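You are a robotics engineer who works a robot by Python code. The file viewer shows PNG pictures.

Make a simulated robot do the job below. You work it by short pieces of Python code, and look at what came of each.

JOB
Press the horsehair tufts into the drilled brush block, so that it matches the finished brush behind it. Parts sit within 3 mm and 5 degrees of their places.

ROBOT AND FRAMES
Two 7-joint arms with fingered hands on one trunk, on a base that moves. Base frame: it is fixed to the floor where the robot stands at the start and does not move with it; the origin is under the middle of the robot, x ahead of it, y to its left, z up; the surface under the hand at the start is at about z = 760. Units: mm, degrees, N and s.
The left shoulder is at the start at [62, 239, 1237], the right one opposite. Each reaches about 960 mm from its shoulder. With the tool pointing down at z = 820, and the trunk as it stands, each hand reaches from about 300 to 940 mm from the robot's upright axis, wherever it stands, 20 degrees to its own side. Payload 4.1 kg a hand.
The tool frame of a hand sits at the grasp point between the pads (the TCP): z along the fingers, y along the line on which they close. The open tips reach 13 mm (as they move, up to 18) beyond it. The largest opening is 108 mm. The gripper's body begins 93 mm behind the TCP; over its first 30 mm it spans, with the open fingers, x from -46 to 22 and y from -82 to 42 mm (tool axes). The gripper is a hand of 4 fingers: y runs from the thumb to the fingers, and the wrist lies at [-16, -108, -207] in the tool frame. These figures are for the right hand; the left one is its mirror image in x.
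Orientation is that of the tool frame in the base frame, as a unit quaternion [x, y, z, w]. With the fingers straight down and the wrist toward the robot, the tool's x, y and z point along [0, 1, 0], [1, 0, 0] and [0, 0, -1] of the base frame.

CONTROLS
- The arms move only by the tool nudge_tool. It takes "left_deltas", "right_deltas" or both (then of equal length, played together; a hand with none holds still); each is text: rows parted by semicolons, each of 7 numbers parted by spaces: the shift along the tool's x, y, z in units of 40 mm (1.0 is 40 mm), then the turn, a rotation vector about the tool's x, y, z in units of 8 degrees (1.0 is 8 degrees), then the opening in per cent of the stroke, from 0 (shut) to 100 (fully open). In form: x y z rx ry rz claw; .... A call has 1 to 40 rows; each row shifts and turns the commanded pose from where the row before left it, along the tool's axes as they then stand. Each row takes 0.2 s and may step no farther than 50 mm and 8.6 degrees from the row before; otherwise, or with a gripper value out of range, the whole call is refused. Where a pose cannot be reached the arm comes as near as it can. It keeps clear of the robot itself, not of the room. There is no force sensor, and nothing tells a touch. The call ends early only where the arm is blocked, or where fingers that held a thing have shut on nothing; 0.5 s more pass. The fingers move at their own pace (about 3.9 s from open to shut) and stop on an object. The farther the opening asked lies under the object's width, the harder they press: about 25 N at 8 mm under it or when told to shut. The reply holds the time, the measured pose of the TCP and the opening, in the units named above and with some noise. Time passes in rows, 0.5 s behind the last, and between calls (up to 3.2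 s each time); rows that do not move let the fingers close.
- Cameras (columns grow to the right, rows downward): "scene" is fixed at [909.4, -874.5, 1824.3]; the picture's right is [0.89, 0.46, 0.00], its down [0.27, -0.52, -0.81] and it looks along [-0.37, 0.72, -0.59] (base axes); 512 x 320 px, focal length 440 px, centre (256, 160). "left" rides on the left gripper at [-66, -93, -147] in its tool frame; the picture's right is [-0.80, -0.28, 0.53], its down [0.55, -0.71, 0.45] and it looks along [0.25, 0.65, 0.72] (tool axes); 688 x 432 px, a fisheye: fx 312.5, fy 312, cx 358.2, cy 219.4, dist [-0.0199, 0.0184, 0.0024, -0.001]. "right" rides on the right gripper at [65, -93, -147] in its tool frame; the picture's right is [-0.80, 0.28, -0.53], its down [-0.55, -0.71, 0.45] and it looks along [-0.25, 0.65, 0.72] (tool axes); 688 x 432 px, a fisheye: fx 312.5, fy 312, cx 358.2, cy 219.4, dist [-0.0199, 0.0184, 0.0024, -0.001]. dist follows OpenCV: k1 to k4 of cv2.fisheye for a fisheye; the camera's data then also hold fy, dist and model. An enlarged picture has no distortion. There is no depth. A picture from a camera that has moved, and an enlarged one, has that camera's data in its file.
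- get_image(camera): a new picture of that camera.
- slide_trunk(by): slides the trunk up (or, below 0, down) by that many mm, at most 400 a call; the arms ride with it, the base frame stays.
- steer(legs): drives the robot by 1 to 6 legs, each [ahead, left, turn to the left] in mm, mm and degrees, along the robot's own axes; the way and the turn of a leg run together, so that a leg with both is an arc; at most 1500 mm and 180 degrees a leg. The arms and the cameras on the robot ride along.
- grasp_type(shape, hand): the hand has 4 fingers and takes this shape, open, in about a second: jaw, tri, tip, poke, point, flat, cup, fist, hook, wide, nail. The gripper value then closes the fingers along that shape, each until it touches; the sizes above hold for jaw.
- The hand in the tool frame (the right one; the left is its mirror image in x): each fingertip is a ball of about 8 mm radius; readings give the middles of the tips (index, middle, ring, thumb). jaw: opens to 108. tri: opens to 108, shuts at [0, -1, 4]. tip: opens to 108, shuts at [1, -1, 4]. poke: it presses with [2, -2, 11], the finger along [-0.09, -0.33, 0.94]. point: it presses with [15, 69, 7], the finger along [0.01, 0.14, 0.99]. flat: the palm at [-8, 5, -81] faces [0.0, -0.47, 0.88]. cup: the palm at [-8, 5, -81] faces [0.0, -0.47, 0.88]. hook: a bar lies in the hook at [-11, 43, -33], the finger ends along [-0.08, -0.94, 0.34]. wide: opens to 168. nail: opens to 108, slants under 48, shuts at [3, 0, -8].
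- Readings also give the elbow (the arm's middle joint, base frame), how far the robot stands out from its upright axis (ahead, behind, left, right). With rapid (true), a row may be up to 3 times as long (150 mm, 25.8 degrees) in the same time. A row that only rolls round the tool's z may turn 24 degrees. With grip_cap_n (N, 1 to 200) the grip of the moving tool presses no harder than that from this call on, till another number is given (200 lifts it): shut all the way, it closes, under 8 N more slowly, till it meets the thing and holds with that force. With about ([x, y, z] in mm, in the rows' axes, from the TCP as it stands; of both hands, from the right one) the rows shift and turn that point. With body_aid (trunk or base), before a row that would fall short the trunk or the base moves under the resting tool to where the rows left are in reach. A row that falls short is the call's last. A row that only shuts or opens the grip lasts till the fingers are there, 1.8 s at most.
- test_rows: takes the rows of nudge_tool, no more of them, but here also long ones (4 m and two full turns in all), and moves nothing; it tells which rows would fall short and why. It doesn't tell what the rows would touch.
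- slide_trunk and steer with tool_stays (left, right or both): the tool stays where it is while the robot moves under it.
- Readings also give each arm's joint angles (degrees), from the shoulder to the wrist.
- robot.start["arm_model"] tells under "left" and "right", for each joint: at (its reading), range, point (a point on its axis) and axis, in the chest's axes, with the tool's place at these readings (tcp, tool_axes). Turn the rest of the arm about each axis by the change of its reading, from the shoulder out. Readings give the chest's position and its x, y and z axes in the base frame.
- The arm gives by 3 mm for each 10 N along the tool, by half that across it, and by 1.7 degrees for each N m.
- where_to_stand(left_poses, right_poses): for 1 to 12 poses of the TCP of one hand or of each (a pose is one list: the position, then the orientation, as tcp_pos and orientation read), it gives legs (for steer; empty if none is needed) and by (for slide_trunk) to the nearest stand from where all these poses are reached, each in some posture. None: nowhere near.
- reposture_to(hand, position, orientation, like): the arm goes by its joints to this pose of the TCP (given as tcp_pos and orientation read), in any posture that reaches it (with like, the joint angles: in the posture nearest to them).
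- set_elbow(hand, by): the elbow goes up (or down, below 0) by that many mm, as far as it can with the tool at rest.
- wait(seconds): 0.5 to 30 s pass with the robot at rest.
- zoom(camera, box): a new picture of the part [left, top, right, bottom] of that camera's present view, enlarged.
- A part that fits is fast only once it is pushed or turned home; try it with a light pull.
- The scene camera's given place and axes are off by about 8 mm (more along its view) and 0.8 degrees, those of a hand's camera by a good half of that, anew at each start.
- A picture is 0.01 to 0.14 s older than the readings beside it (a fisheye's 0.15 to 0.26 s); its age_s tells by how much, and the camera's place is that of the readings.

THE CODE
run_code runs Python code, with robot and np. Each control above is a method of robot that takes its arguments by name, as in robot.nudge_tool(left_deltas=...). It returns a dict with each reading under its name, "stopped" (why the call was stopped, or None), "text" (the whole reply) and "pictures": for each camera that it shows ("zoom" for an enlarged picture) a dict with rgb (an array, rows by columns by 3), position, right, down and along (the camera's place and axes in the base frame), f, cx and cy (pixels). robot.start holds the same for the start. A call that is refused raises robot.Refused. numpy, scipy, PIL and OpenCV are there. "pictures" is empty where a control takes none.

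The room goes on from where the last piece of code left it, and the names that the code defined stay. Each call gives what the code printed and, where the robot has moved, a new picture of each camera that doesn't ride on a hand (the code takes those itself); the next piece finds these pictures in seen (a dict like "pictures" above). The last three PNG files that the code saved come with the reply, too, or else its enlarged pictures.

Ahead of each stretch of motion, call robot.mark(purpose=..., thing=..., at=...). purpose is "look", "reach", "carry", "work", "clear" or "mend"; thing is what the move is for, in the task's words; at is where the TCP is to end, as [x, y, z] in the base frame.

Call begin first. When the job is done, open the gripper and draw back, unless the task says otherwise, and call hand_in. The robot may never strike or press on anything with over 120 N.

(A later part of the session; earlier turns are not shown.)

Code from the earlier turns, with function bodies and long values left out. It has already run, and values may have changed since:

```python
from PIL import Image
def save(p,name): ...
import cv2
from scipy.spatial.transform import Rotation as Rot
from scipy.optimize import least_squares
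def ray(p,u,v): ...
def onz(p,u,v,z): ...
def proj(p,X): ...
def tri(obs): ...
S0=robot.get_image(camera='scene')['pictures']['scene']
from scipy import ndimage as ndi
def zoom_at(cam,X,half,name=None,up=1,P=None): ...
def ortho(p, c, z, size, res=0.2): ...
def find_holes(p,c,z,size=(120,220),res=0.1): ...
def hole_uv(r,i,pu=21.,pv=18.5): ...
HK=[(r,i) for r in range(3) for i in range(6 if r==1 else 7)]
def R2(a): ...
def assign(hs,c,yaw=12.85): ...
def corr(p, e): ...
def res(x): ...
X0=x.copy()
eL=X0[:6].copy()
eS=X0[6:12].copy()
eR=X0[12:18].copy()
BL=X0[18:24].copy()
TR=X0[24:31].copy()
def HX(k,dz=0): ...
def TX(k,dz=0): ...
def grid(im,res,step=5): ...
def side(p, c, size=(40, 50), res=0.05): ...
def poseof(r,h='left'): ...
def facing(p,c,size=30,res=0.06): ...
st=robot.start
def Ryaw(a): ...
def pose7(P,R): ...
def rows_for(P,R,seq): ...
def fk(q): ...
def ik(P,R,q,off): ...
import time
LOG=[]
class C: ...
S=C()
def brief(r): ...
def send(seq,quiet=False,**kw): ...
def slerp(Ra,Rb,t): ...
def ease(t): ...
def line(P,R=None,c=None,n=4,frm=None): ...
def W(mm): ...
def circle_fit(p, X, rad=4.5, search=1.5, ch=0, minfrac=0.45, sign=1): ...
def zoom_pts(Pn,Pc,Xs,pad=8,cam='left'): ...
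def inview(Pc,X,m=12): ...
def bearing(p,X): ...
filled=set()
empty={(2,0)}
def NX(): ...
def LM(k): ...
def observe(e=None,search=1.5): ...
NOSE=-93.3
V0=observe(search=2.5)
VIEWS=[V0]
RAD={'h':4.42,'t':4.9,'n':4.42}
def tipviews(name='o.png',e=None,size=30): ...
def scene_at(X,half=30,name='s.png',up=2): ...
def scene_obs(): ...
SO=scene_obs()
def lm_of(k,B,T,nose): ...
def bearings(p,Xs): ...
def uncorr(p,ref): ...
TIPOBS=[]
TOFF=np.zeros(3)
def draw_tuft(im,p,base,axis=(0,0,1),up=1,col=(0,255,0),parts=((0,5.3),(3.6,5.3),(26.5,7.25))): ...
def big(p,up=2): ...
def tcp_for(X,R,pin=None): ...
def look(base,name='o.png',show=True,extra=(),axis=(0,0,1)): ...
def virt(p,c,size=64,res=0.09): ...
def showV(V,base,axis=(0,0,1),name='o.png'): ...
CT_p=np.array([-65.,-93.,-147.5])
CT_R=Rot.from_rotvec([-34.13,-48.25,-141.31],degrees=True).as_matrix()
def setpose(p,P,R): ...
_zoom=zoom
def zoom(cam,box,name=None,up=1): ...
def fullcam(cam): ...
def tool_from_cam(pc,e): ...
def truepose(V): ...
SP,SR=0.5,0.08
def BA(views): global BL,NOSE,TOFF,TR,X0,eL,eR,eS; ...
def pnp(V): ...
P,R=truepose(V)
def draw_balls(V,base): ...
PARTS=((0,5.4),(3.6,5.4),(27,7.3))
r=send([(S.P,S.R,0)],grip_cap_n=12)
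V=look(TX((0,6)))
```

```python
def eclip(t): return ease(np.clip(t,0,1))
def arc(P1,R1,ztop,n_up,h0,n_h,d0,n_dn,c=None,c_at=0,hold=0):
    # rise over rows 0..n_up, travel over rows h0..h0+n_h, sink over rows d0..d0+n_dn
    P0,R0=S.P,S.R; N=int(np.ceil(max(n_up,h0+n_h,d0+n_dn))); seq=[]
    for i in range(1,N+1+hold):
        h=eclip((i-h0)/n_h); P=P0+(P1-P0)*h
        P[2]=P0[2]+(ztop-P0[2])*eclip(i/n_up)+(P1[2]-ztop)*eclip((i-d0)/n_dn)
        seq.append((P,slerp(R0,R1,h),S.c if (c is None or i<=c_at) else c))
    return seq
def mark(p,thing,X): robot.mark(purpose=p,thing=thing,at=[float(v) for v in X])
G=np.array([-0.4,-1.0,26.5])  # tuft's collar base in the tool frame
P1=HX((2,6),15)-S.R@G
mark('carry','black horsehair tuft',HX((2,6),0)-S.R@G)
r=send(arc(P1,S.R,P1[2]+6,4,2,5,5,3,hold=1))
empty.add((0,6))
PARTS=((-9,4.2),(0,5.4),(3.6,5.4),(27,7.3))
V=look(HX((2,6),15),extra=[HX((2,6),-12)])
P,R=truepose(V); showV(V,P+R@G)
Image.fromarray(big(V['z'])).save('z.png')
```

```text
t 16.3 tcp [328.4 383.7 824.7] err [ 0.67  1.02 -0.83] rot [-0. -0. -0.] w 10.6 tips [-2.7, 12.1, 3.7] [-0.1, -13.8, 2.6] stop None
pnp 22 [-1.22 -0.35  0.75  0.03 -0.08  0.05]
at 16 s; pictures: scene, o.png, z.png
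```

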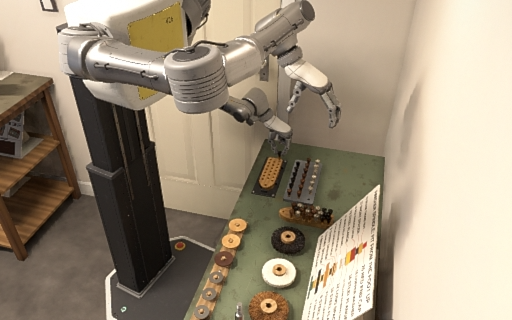

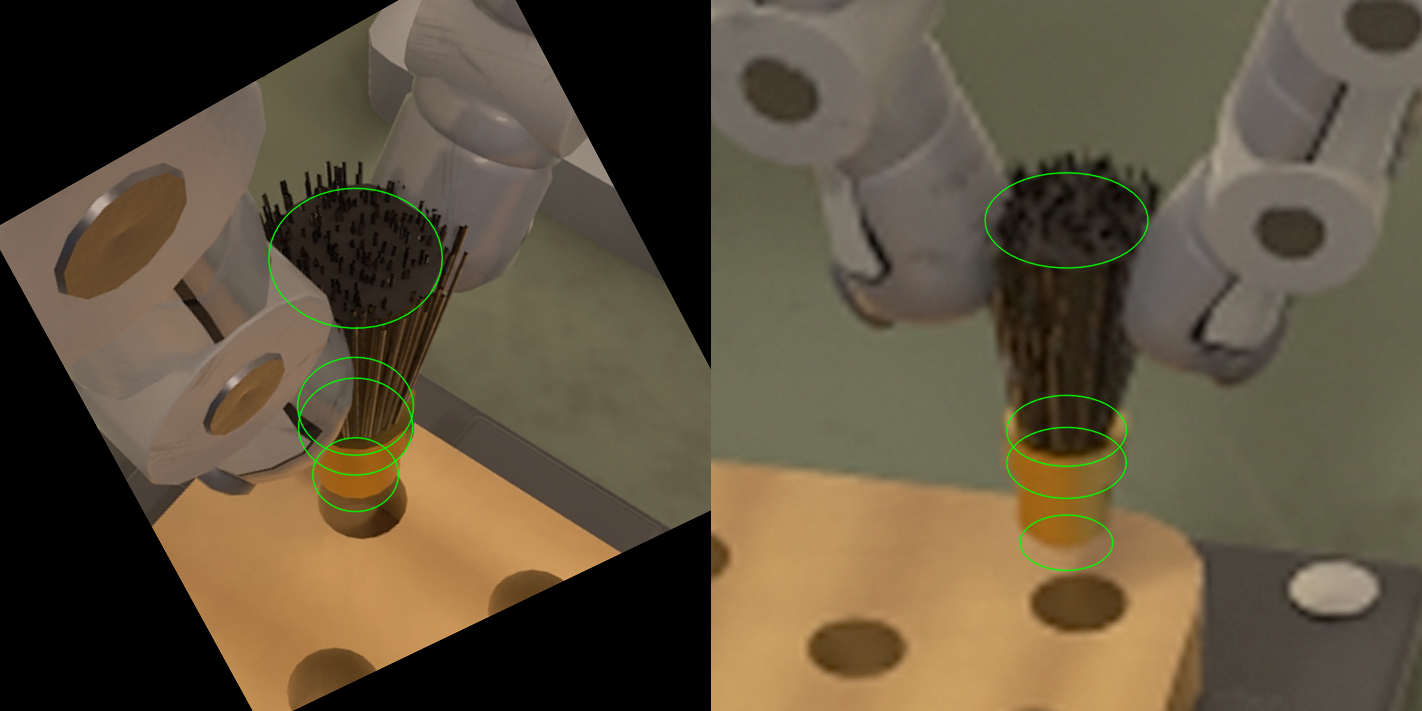

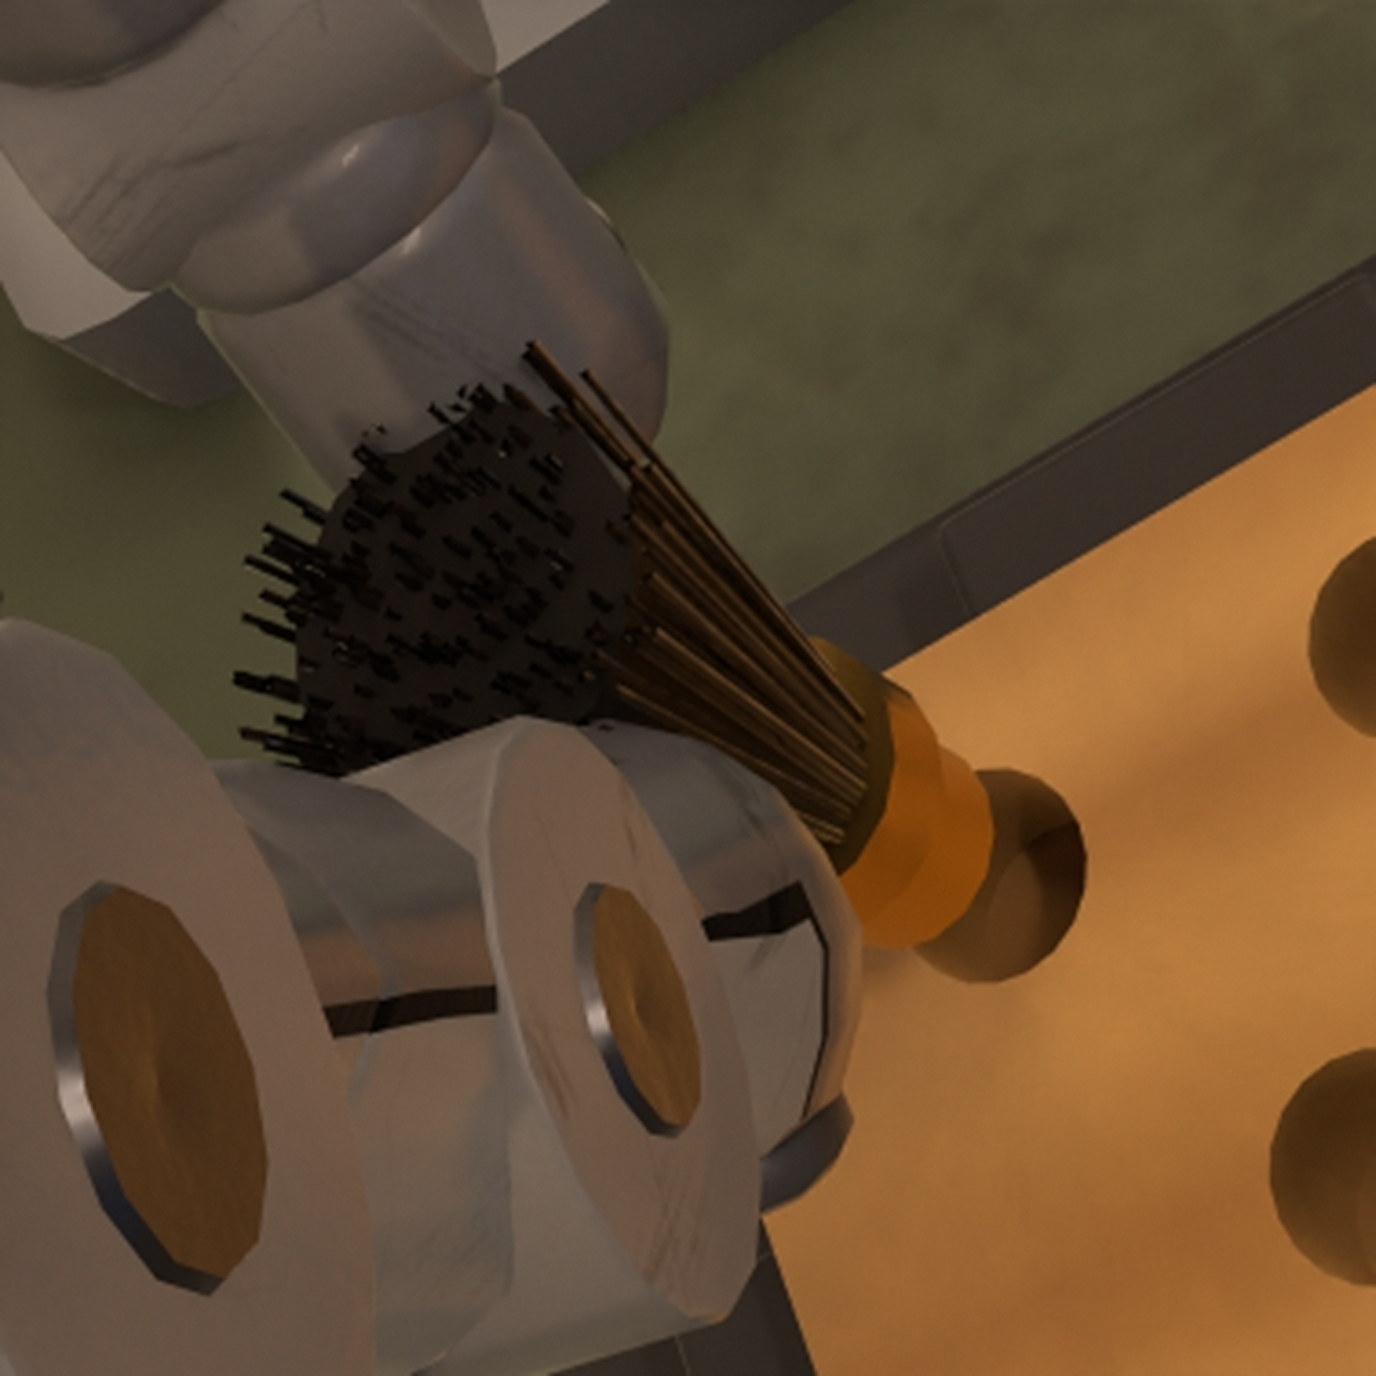

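```python
def frame(axis,view):
    axis=axis/np.linalg.norm(axis); f=view-axis*(view@axis); f/=np.linalg.norm(f); return axis,f,np.cross(axis,f)
DIM=dict(rp=4.15,lp=6.4,rc=5.45,hc=3.8,rt=7.3,ht=27.)
def model_edges(p,base,axis,D=None):
    D=D or DIM
    a,f,s=frame(axis,p['position']-base); E=[]
    def ring(h,r,lim,n,tag):
        t=np.radians(np.linspace(-lim,lim,n)); d=np.cos(t)[:,None]*f+np.sin(t)[:,None]*s
        E.append((tag,base+a*h+r*d,np.cross(a,d)))
    def sides(h0,h1,r,n,tag):
        for sg in(-1,1):
            h=np.linspace(h0,h1,n); E.append((tag,base+h[:,None]*a+sg*r*s,np.tile(a,(n,1))))
    ring(-D['lp'],D['rp'],88,30,'plug'); sides(-D['lp'],-D['lp']+2,D['rp'],3,'plugside')
    ring(D['hc'],D['rc'],88,24,'ctop'); sides(0,D['hc'],D['rc'],5,'cside'); ring(0,D['rc'],88,24,'cbot')
    ring(D['ht'],D['rt'],175,60,'top')
    return E
def prep(p,sig=1.2):
    if 'g' not in p:
        im=np.log(p['rgb'].astype(np.float32)+12); im=cv2.GaussianBlur(im,(0,0),sig)
        p['g']=(cv2.Sobel(im,cv2.CV_32F,1,0)/8,cv2.Sobel(im,cv2.CV_32F,0,1)/8)
    return p['g']
def edge_score(p,base,axis,tags,D=None,sat=0.05):
    gx,gy=prep(p); E=[e for e in model_edges(p,base,axis,D) if e[0] in tags]
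    X=np.vstack([e[1] for e in E]);T=np.vstack([e[2] for e in E])
    uv=proj(p,X); t=proj(p,X+T*.1)-uv; t/=np.linalg.norm(t,axis=1,keepdims=True); uv=(uv-.5).astype(np.float32)
    a=cv2.remap(gx,uv[None,:,0],uv[None,:,1],cv2.INTER_LINEAR)[0]; b=cv2.remap(gy,uv[None,:,0],uv[None,:,1],cv2.INTER_LINEAR)[0]
    gn=np.linalg.norm(-a*t[:,1:2]+b*t[:,0:1],axis=1); gt=np.linalg.norm(a*t[:,0:1]+b*t[:,1:2],axis=1)
    v=np.maximum(gn-gt,0); return np.mean(v/(v+sat))
from scipy.optimize import minimize
LOW=('plug','plugside','ctop','cside','cbot')
def search2(f,rng,step):
    g=np.arange(-rng,rng+1e-6,step); best=max(((f(np.array([a,b])),a,b) for a in g for b in g))
    x0=np.array(best[1:]); s=minimize(lambda x:-f(x),x0,method='Nelder-Mead',options=dict(initial_simplex=x0+np.array([[0,0],[.1,0],[0,.1]]),xatol=.005,fatol=1e-4))
    return s.x,-s.fun
def fit_held(V,G,tags=LOW,rng=2.0):
    P,R=truepose(V); p=V['z']; base=P+R@G; top=base-R[:,2]*DIM['ht']
    d,s2=search2(lambda d:edge_score(p,base+R@np.r_[d,0],-R[:,2],('top',)),rng,.2); top=top+R@np.r_[d,0]
    def ax(b): return (top-b)/np.linalg.norm(top-b)
    d,s1=search2(lambda d:edge_score(p,base+R@np.r_[d,0],ax(base+R@np.r_[d,0]),tags),rng,.15); base=base+R@np.r_[d,0]
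    return base,ax(base),s1,s2
def show_fit(V,base,axis,name='o.png',size=50,res=0.08,ctr=10,hole=None):
    ims=[]
    for p in (V['z'],V['s']):
        q=virt(p,base+axis*ctr,size,res); im=(255*(q['rgb']/255.)**0.75).astype(np.uint8)
        for tag,X,_ in model_edges(p,base,axis):
            for uv in proj(q,X)-.5: cv2.circle(im,tuple(np.round(uv*16).astype(int).tolist()),12,(0,255,0),-1,cv2.LINE_AA,4)
        ims.append(im)
    im=np.hstack(ims)
    if name: Image.fromarray(im).save(name)
    return im
t0=time.time(); base,axis,s1,s2=fit_held(V,G); print(time.time()-t0,s1,s2,(base-P)@R,np.degrees(axis[:2]))
def f(x):
    D=dict(DIM,rp=x[2],lp=x[3],rc=x[4],hc=x[5]); b=base+np.r_[x[:2],0]
    return -edge_score(V['z'],b,axis,LOW,D)
x0=np.array([0,0,4.15,6.4,5.45,3.8]); s=minimize(f,x0,method='Nelder-Mead',options=dict(initial_simplex=np.vstack([x0,x0+np.eye(6)*.15]))); print(s.x,s.fun)
DIM.update(rp=s.x[2],lp=s.x[3],rc=s.x[4],hc=s.x[5])
base,axis,s1,s2=fit_held(V,G); print(s1,s2,(base-P)@R,np.degrees(axis[:2]),'plug-hole',base-axis*7-HX((2,6)))
show_fit(V,base,axis)
d=(base-V['z']['position']);d/=np.linalg.norm(d)
print([(round(t,1),round(float(edge_score(V['s'],base+d*t,axis,LOW)),3)) for t in np.arange(-2,2.1,.4).tolist()])
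```

```text
0.35097670555114746 0.45644294407465785 0.35963228617381815 [-0.39 -0.86 26.5 ] [1.26 0.79]
[0.03 0.03 4.29 6.33 5.45 4.2 ] -0.5129678088587268
0.5125363703100271 0.35963228617381815 [-0.36 -0.83 26.5 ] [1.2  0.72] plug-hole [-1.17 -0.34  8.76]
[(-2.0, 0.366), (-1.6, 0.455), (-1.2, 0.529), (-0.8, 0.582), (-0.4, 0.589), (-0.0, 0.571), (0.4, 0.521), (0.8, 0.437), (1.2, 0.35), (1.6, 0.289), (2.0, 0.242)]
at 16 s; pictures: o.png
```

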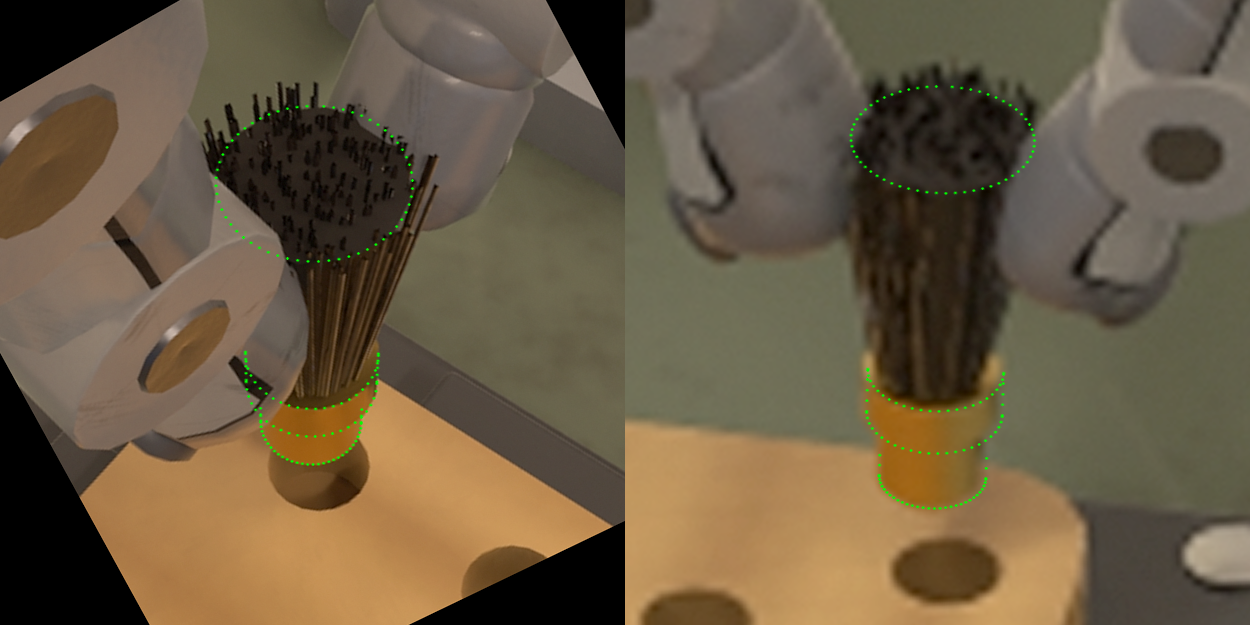

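```python
DIM.update(rp=4.28,lp=6.5,rc=5.46,hc=4.0)
def fit3(V,G,tags=LOW,rng=2.0,trng=2.0):
    base,axis,s1,s2=fit_held(V,G,tags,rng)
    d=(base-V['z']['position']);d/=np.linalg.norm(d)
    ts=np.arange(-trng,trng+.01,.1); sc=ndi.gaussian_filter1d([edge_score(V['s'],base+d*t,axis,tags) for t in ts],1.5)
    t=ts[int(np.argmax(sc))]
    return dict(base=base,axis=axis,s1=float(s1),s2=float(s2),t=float(t),ss=float(sc.max()),d=d)
def report(V,F,k,w=0.6):
    P,R=truepose(V); b=F['base']+F['d']*F['t']*w; F['b']=b; F['G']=(b-P)@R; F['off']=b-F['axis']*7-HX(k)+[0,0,7]
    print('scores %.2f %.2f %.2f t %.1f'%(F['s1'],F['s2'],F['ss'],F['t']),'G',F['G'],'tilt',np.degrees(F['axis'][:2]),'plug off, collar gap',F['off'])
k=(2,6)
F=fit3(V,G); report(V,F,k); G=F['G']
P1=S.P-F['off']+[0,0,9.5]
r=send(line(P1,n=3)+[(P1,S.R,0)])
V=look(HX(k,9.5),show=False); F=fit3(V,G); report(V,F,k); show_fit(V,F['b'],F['axis']);
```

```text
scores 0.51 0.36 0.59 t -0.7 G [-0.45 -0.95 26.14] tilt [1.1 0.6] plug off, collar gap [-1.25 -0.44 16.11]
t 17.5 tcp [327.8 382.9 820. ] err [-1.18 -0.22  1.09] rot [-0. -0. -0.] w 9.9 tips [-2.7, 12.1, 3.7] [-0.6, -12.7, 3.4] stop None
pnp 22 [-1.09 -0.51  1.2   0.03 -0.07  0.04]
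scores 0.52 0.35 0.56 t -0.2 G [-0.47 -0.75 26.04] tilt [0.62 0.12] plug off, collar gap [ 0.38 -0.08 10.05]
at 17 s; pictures: scene, o.png
```

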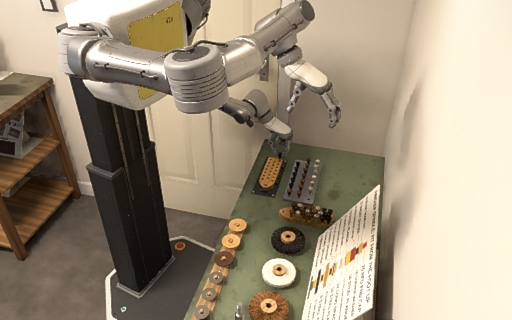

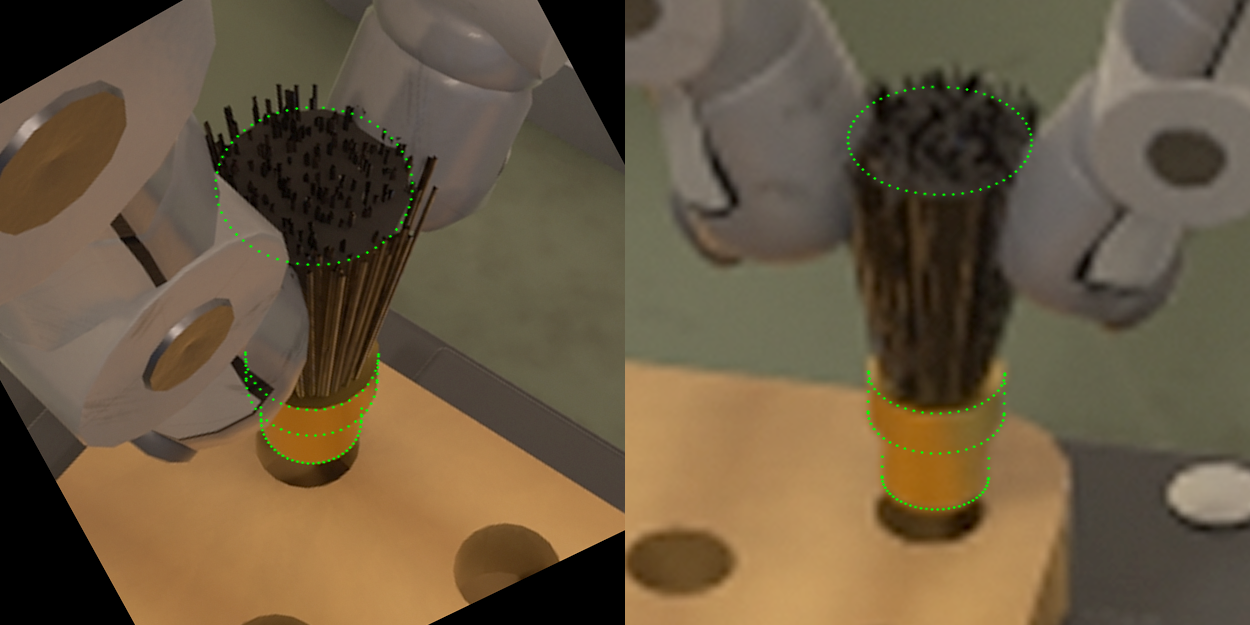

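```python
G=F['G']
P1=S.P-F['off']+[0,0,-1.5]
mark('work','black horsehair tuft',P1)
r=send(line(P1,n=5)+[(P1,S.R,0)])
V=look(HX(k,0),show=False); F=fit3(V,G,tags=('ctop','cside','cbot'),rng=3,trng=5); report(V,F,k,1); show_fit(V,F['b'],F['axis']);
Image.fromarray(big(V['z'])).save('z.png')
```

```text
t 19.2 tcp [330.6 384.3 810.9] err [2.   1.1  3.54] rot [-0.05 -0.25 -0.  ] w 11.0 tips [-1.7, 13.0, 5.9] [-1.2, -11.8, 1.8] stop None
pnp 3 [ 0.4  -0.12  5.03  0.07 -0.08  0.01]
scores 0.41 0.35 0.28 t -0.2 G [ 1.91  2.02 25.87] tilt [ 0.92 -4.97] plug off, collar gap [3.59 3.99 2.53]
at 19 s; pictures: scene, o.png, z.png
```

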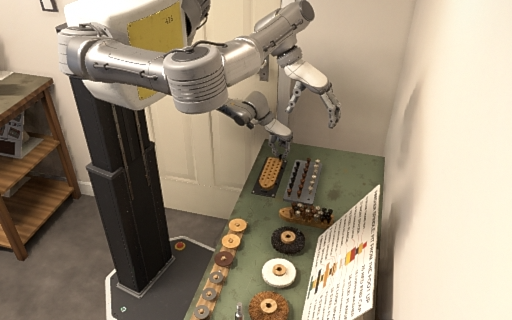

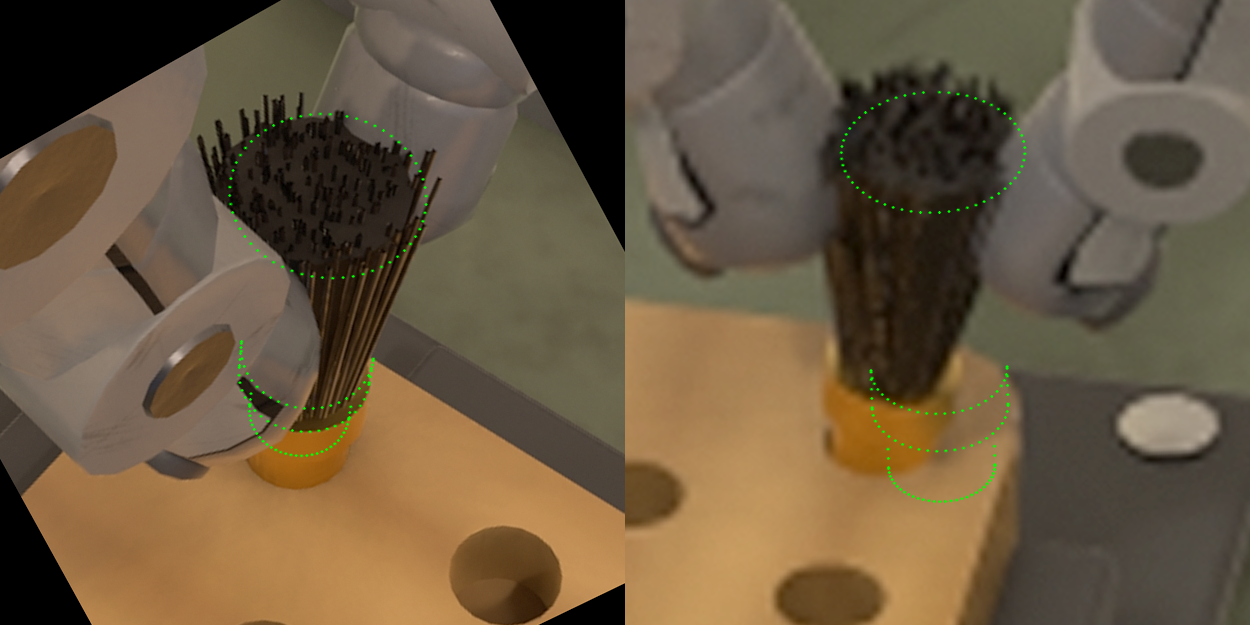

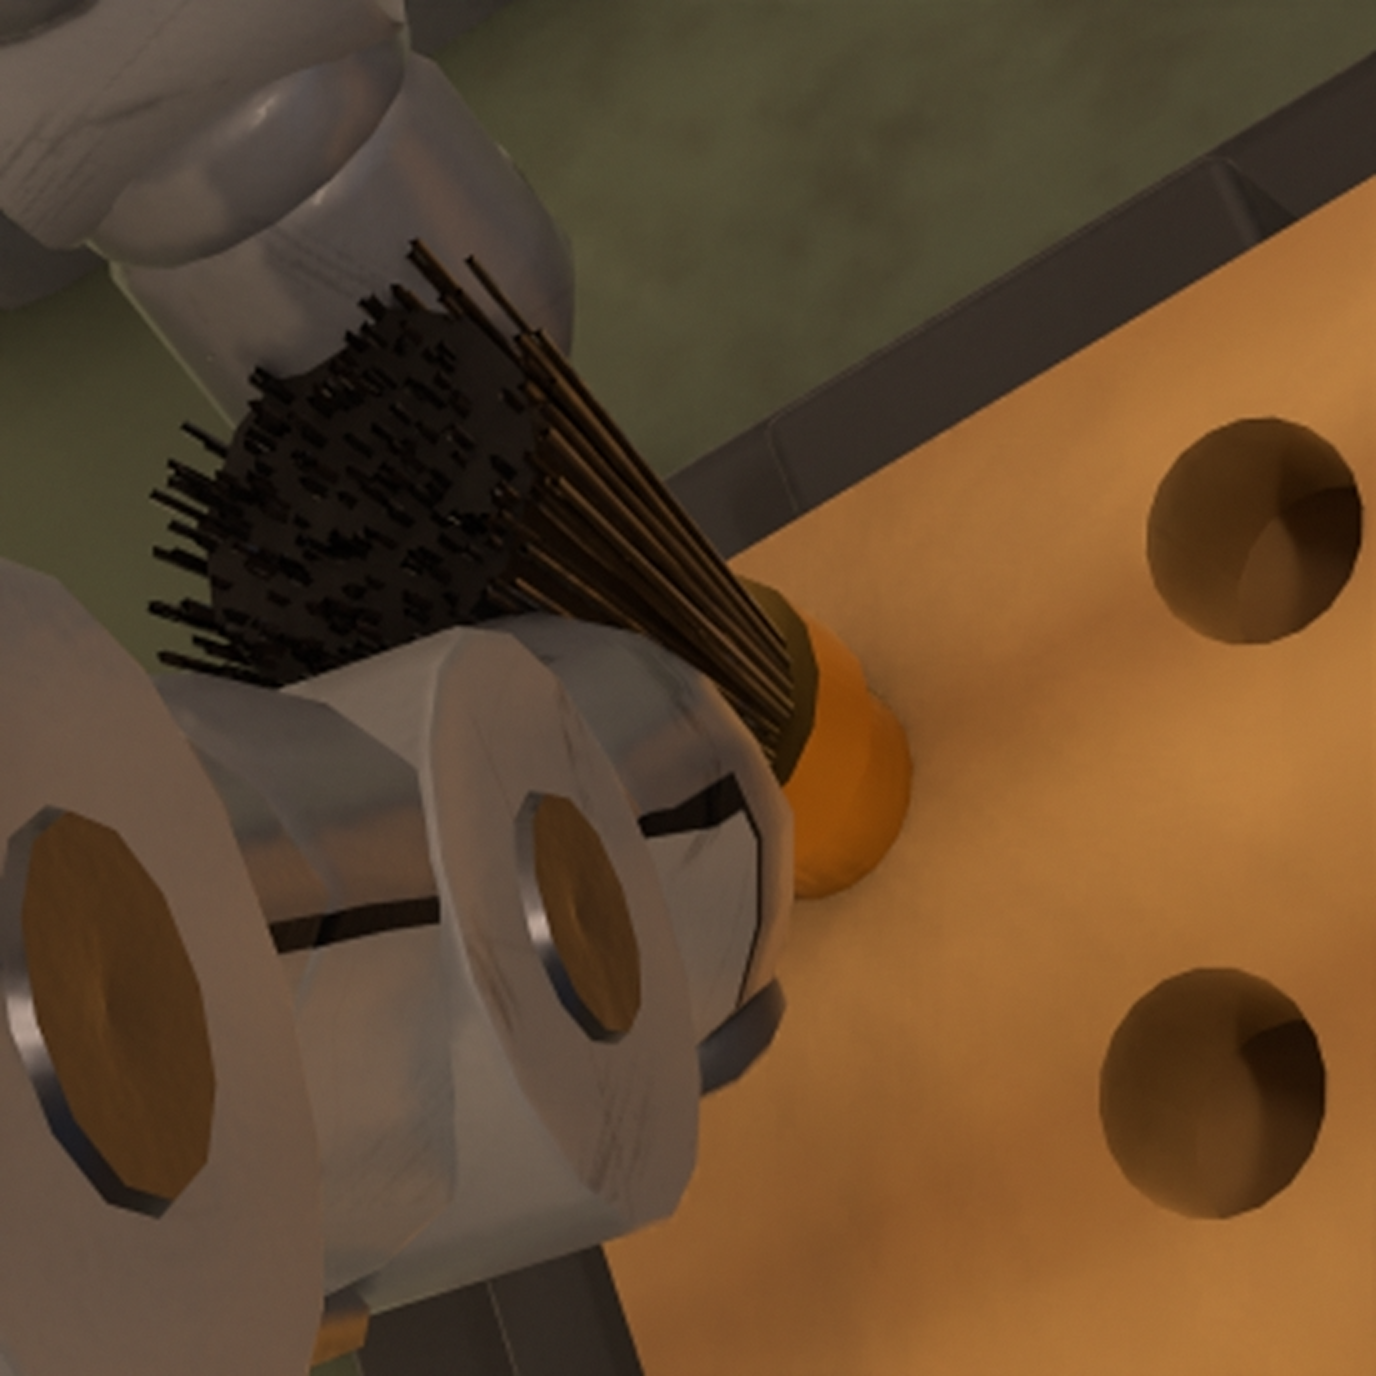

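```python
VIEWS.pop()
def coarse_e():
    Pn=fullcam('left'); Pc=corr(Pn,eL)
    ks=[('h',k) for k in HK if k not in filled]+[('t',k) for k in empty]+[('n',0)]
    ks=[k for k in ks if inview(Pc,LM(k),20)]
    if not ks: return eL
    im=cv2.GaussianBlur(np.log(Pn['rgb'][...,0].astype(np.float32)+10),(0,0),.8)
    an=np.linspace(0,2*np.pi,12,endpoint=False); D=np.stack([np.cos(an),np.sin(an),0*an],1)
    Xi=np.vstack([LM(k)+D*(RAD[k[0]]-.8) for k in ks]); Xo=np.vstack([LM(k)+D*(RAD[k[0]]+.8) for k in ks])
    g=np.array([(a,b,c) for a in np.arange(-4,4.1,.66) for b in np.arange(-4,4.1,.66) for c in np.arange(-4,10.1,1)])
    def smp(X):
        uv=(proj(Pc,X[None]-g[:,None])-.5).astype(np.float32); return cv2.remap(im,uv[...,0],uv[...,1],cv2.INTER_LINEAR)
    sc=np.clip(smp(Xo)-smp(Xi),-.6,.6).mean(1)-0.0004*(g**2).sum(1); d=g[sc.argmax()]
    return eL+np.r_[d@np.stack([Pn['right'],Pn['down'],Pn['along']],1),0,0,0]
def look(base,name='o.png',show=False,extra=(),axis=(0,0,1),keep=True):
    V=observe(coarse_e(),1.5); d=pnp(V); print('pnp',len(V['obs']),d)
    if keep: VIEWS.append(V)
    base=np.array(base,float); Pc=corr(V['cam'],V['e'])
    pts=[base+np.array([a,b,h]) for a in(-14,14) for b in(-14,14) for h in(-12,32)]+list(extra)
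    V['z']=corr(zoom_pts(V['cam'],Pc,pts,2),V['e'])
    V['s']=scene_at(base+[0,0,14],18,None)
    if show: showV(V,base,axis,name)
    return V
RAD={'h':4.47,'t':4.95,'n':4.47}
def fit_in(V,k,gmax=8):
    # a tuft whose plug is in hole k: gap and tilt
    H=HX(k,-2); T=('ctop','cside','cbot','top')
    def pose(x):
        ax=np.r_[np.radians(x[1:]),1];ax/=np.linalg.norm(ax); return H+ax*(x[0]+2),ax
    def f(x):
        b,a=pose(x); return -(edge_score(V['z'],b,a,T[:3])+edge_score(V['z'],b,a,T[3:])+.7*edge_score(V['s'],b,a,T[:3])+.3*edge_score(V['s'],b,a,T[3:]))
    g0=min((-(edge_score(V['z'],*pose([g,0,0]),T[:3])+edge_score(V['s'],*pose([g,0,0]),T[:3])),g) for g in np.arange(-.4,gmax,.2))[1]
    best=min((f(np.array([g,a,b])),g,a,b) for g in (g0-.8,g0-.4,g0,g0+.4) for a in np.arange(-7,7.1,.7) for b in np.arange(-7,7.1,.7))
    x0=np.array(best[1:]); s=minimize(f,x0,method='Nelder-Mead',options=dict(initial_simplex=np.vstack([x0,x0+np.eye(3)*.25])))
    b,a=pose(s.x); P,R=truepose(V); print('gap, tilt',s.x,'score %.2f'%-s.fun,'G',(b-P)@R)
    return dict(b=b,axis=a,gap=s.x[0],tilt=s.x[1:],G=(b-P)@R)
V=look(HX(k,2),keep=False); F=fit_in(V,k); show_fit(V,F['b'],F['axis']);
```

```text
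pnp 21 [ 0.25 -0.18  5.4   0.11 -0.29  0.03]
gap, tilt [0.82 5.09 1.4 ] score 1.02 G [-0.47 -2.06 27.92]
at 19 s; pictures: o.png
```

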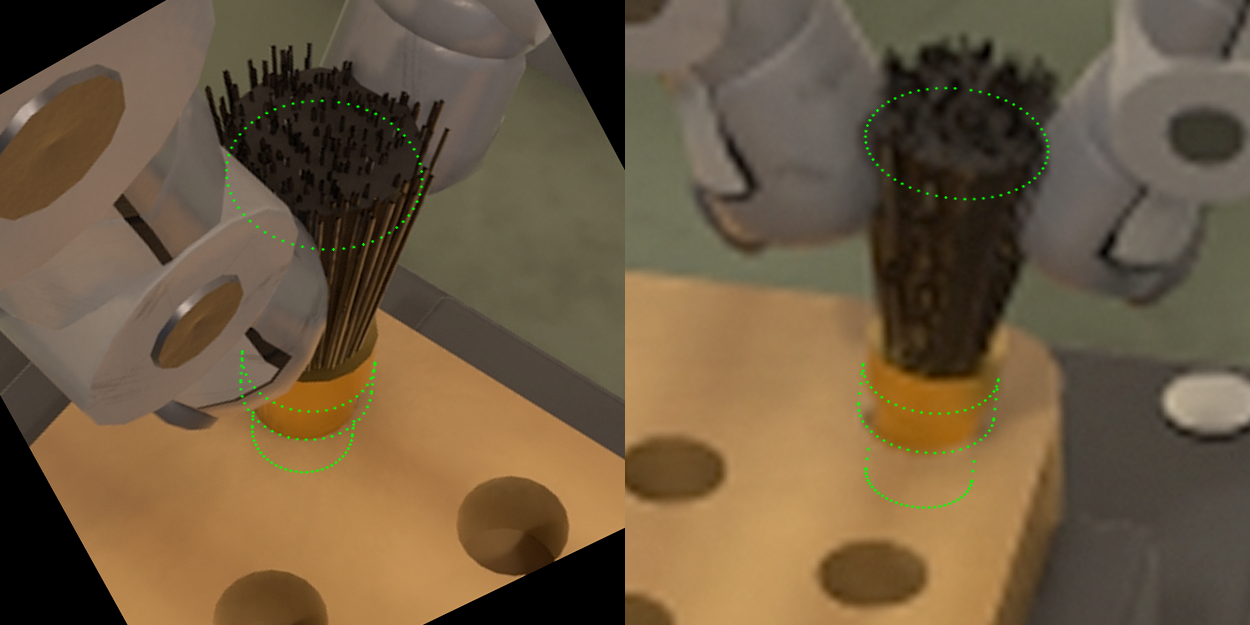

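```python
def ctop_score(p,base,axis):
    # brass side below the collar's top rim is brighter (red) than what lies above it
    a,f,s=frame(axis,p['position']-base); t=np.radians(np.linspace(-65,65,20)); d=np.cos(t)[:,None]*f+np.sin(t)[:,None]*s
    if 'lr' not in p: p['lr']=cv2.GaussianBlur(np.log(p['rgb'].astype(np.float32)+12),(0,0),1.0)
    def smp(h):
        uv=(proj(p,base+a*h+DIM['rc']*d)-.5).astype(np.float32); return cv2.remap(p['lr'],uv[None,:,0],uv[None,:,1],cv2.INTER_LINEAR)[0]
    lo,hi=smp(DIM['hc']-.3),smp(DIM['hc']+.3)
    v=np.maximum(lo[:,0]-hi[:,0],0)*(lo[:,0]-lo[:,2]>.6)
    return float(np.mean(v/(v+.3)))
def fit_in(V,k,gmax=8):
    H=HX(k,-2)
    def pose(x):
        ax=np.r_[np.radians(x[1:]),1];ax/=np.linalg.norm(ax); return H+ax*(x[0]+2),ax
    def fc(b,a): return ctop_score(V['z'],b,a)+.6*ctop_score(V['s'],b,a)+.5*edge_score(V['z'],b,a,('ctop','cside'))+.4*edge_score(V['s'],b,a,('ctop','cside'))
    def f(x):
        b,a=pose(x); return -(fc(b,a)+edge_score(V['z'],b,a,('top',))+.3*edge_score(V['s'],b,a,('top',)))
    g0=max((fc(*pose([g,0,0])),g) for g in np.arange(-.4,gmax,.2))[1]
    best=min((f(np.array([g,a,b])),g,a,b) for g in (g0-.8,g0-.4,g0,g0+.4) for a in np.arange(-7,7.1,.7) for b in np.arange(-7,7.1,.7))
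    x0=np.array(best[1:]); s=minimize(f,x0,method='Nelder-Mead',options=dict(initial_simplex=np.vstack([x0,x0+np.eye(3)*.25])))
    b,a=pose(s.x); P,R=truepose(V); print('gap, tilt',s.x,'score %.2f'%-s.fun,'G',(b-P)@R)
    return dict(b=b,axis=a,gap=s.x[0],tilt=s.x[1:],G=(b-P)@R)
F=fit_in(V,k); show_fit(V,F['b'],F['axis']);
```

```text
gap, tilt [4.21 6.41 2.57] score 1.52 G [-0.37 -1.57 24.57]
at 19 s; pictures: o.png
```

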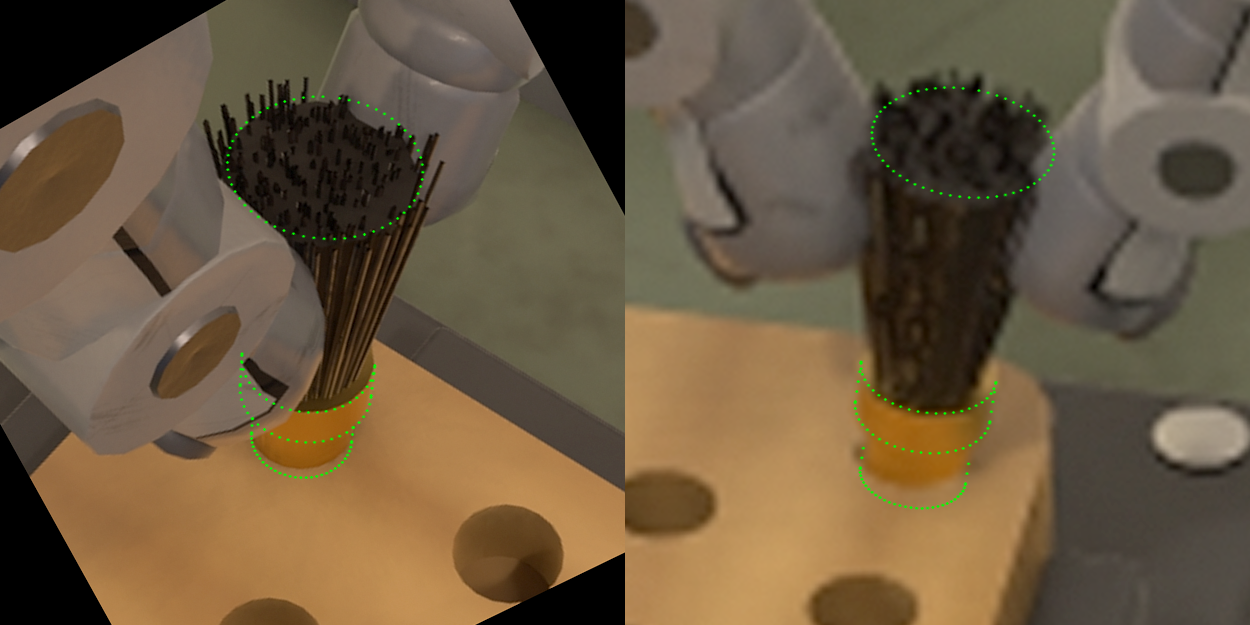

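```python
P1=S.P+[-2.6,-1.0,0]
r=send(line(P1,n=3)+[(P1,S.R,0)])
V=look(HX(k,2),keep=False); F=fit_in(V,k); show_fit(V,F['b'],F['axis']);
```

```text
t 20.5 tcp [327.6 382.7 812.5] err [1.6  0.5  5.14] rot [ 0.13 -0.39 -0.16] w 11.0 tips [-1.0, 11.8, 3.7] [-0.4, -13.9, 2.4] stop None
pnp 20 [ 0.84 -0.44  4.92  0.09 -0.29 -0.04]
gap, tilt [ 3.68  1.9  -0.19] score 1.58 G [ 0.22  0.13 24.58]
at 20 s; pictures: scene, o.png
```

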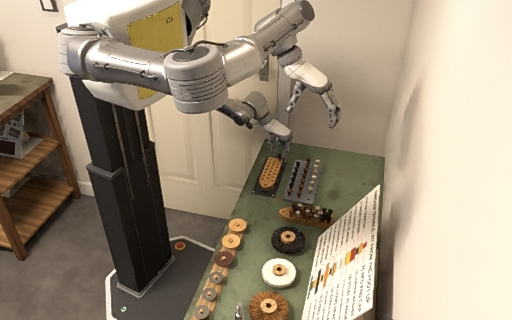

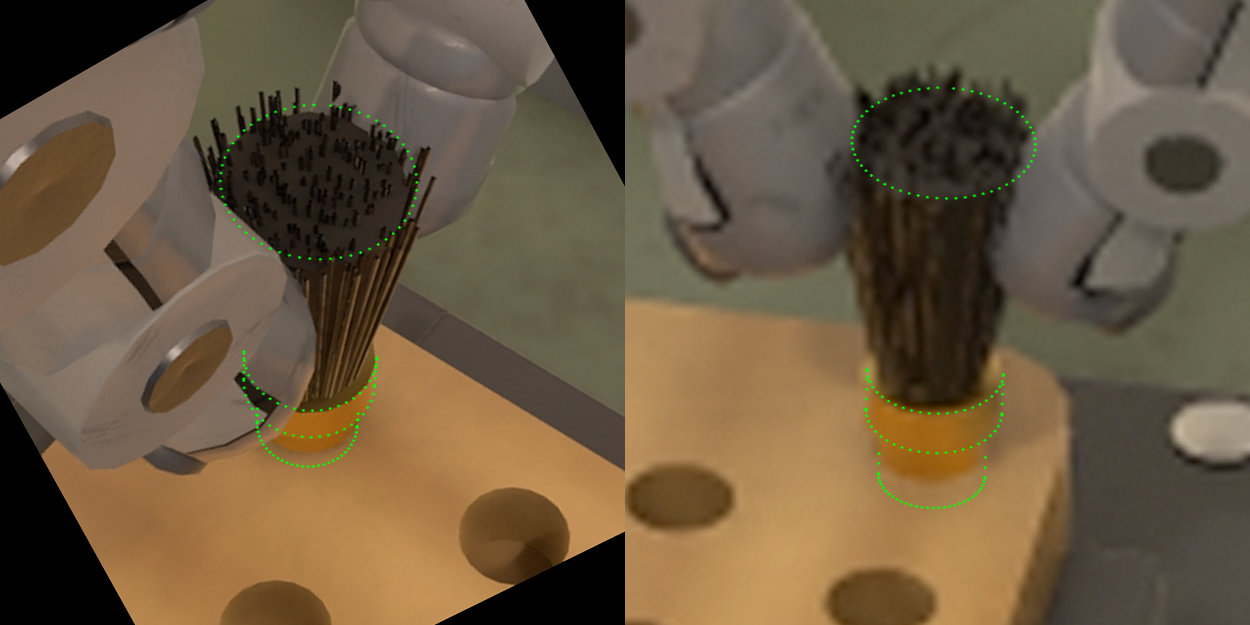

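```python
P1=S.P+[-1.2,-0.1,-4.7]
r=send(line(P1,n=4)+[(P1,S.R,0)],grip_cap_n=20)
V=look(HX(k,2),keep=False); F=fit_in(V,k); show_fit(V,F['b'],F['axis']);
```

```text
t 21.6 tcp [327.1 382.2 808.9] err [2.3  0.1  6.24] rot [ 0.15 -0.55 -0.16] w 9.5 tips [-1.6, 11.9, 4.2] [0.1, -12.5, 2.6] stop None
pnp 20 [ 1.67 -0.37  6.03  0.08 -0.39 -0.07]
gap, tilt [ 0.16 -0.84 -1.2 ] score 1.56 G [ 0.2   0.24 24.51]
at 22 s; pictures: scene, o.png
```

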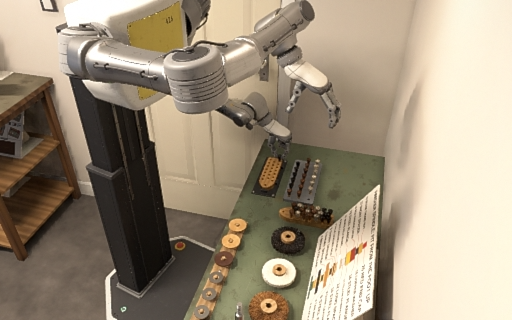

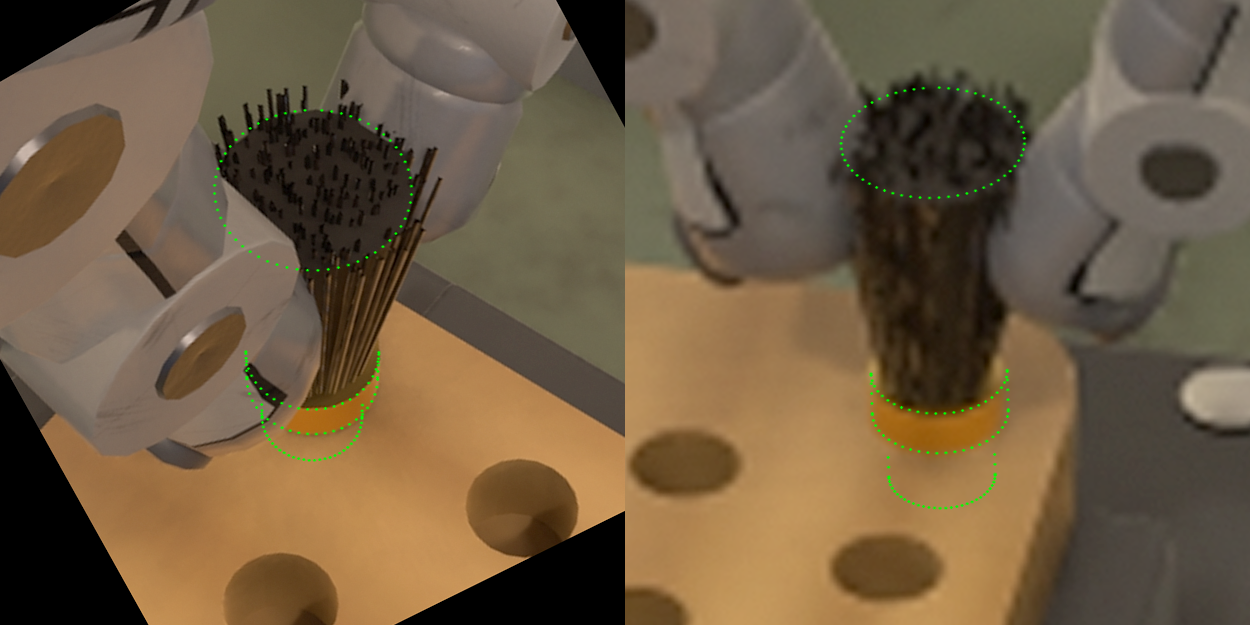

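```python
P1=S.P+[3.0,0.4,7.0]
r=send(line(P1,n=3)+[(P1,S.R,0)],grip_cap_n=4)
V=look(HX(k,2),keep=False); F=fit_in(V,k); show_fit(V,F['b'],F['axis']);
```

```text
t 22.9 tcp [326.3 383.3 810.9] err [-1.5   0.8   1.24] rot [-0. -0. -0.] w 8.7 tips [-0.3, 11.7, 4.0] [0.2, -14.8, 2.9] stop None
pnp 21 [-0.62 -0.72  0.59  0.1  -0.03 -0.11]
gap, tilt [ 0.89 -2.07 -1.39] score 1.52 G [ 0.27 -0.4  25.34]
at 23 s; pictures: scene, o.png
```

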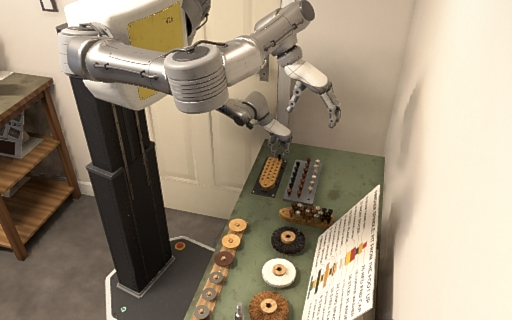

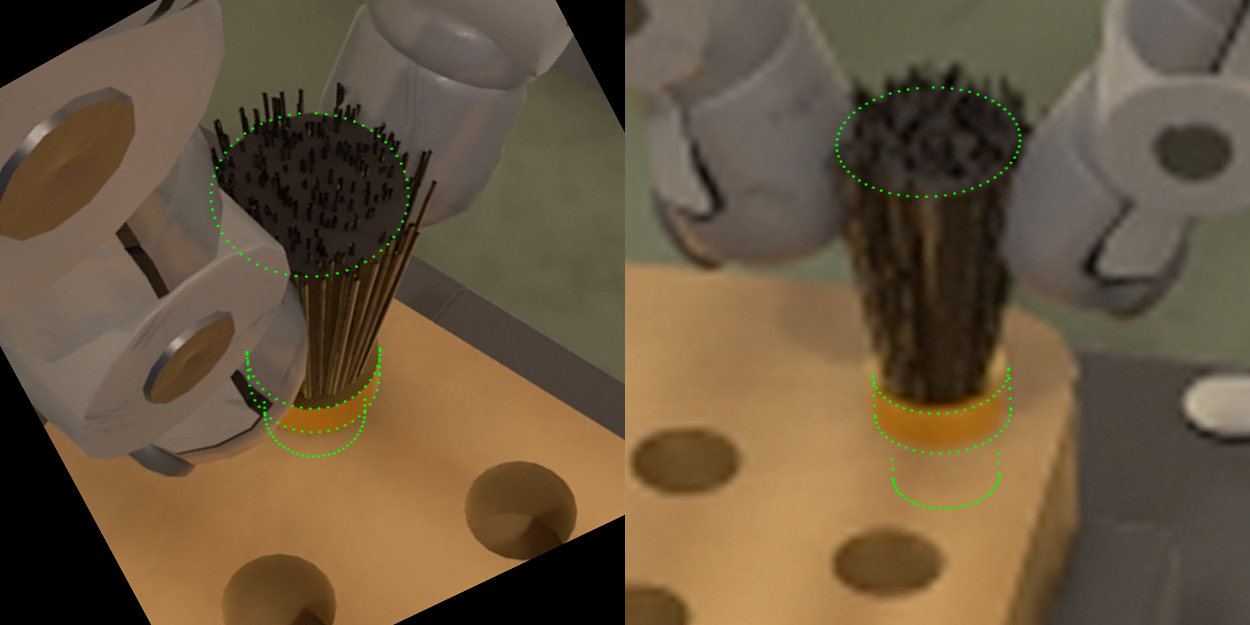

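```python
def collar_views(V,k):
    return np.hstack([(255*(virt(p,HX(k,3),24,.045)['rgb']/255.)**.75).astype(np.uint8) for p in (V['z'],V['s'])])
a=collar_views(V,k)
P1=S.P+[0.4,0.4,1.5]
r=send(line(P1,n=2)+[(P1,S.R,0)])
V=look(HX(k,2),keep=False); F=fit_in(V,k); show_fit(V,F['b'],F['axis']);
Image.fromarray(np.vstack([a,collar_views(V,k)])).save('c.png')
```

```text
t 24.0 tcp [326.9 383.6 811.9] err [-1.3   0.7   0.74] rot [-0. -0. -0.] w 9.5 tips [-0.3, 11.7, 4.0] [-0.2, -15.0, 2.5] stop None
pnp 20 [-0.53 -0.79 -1.15 -0.58  0.63  0.03]
gap, tilt [ 0.65 -6.97  4.77] score 1.20 G [ 0.61 -0.74 25.37]
at 24 s; pictures: scene, o.png, c.png
```

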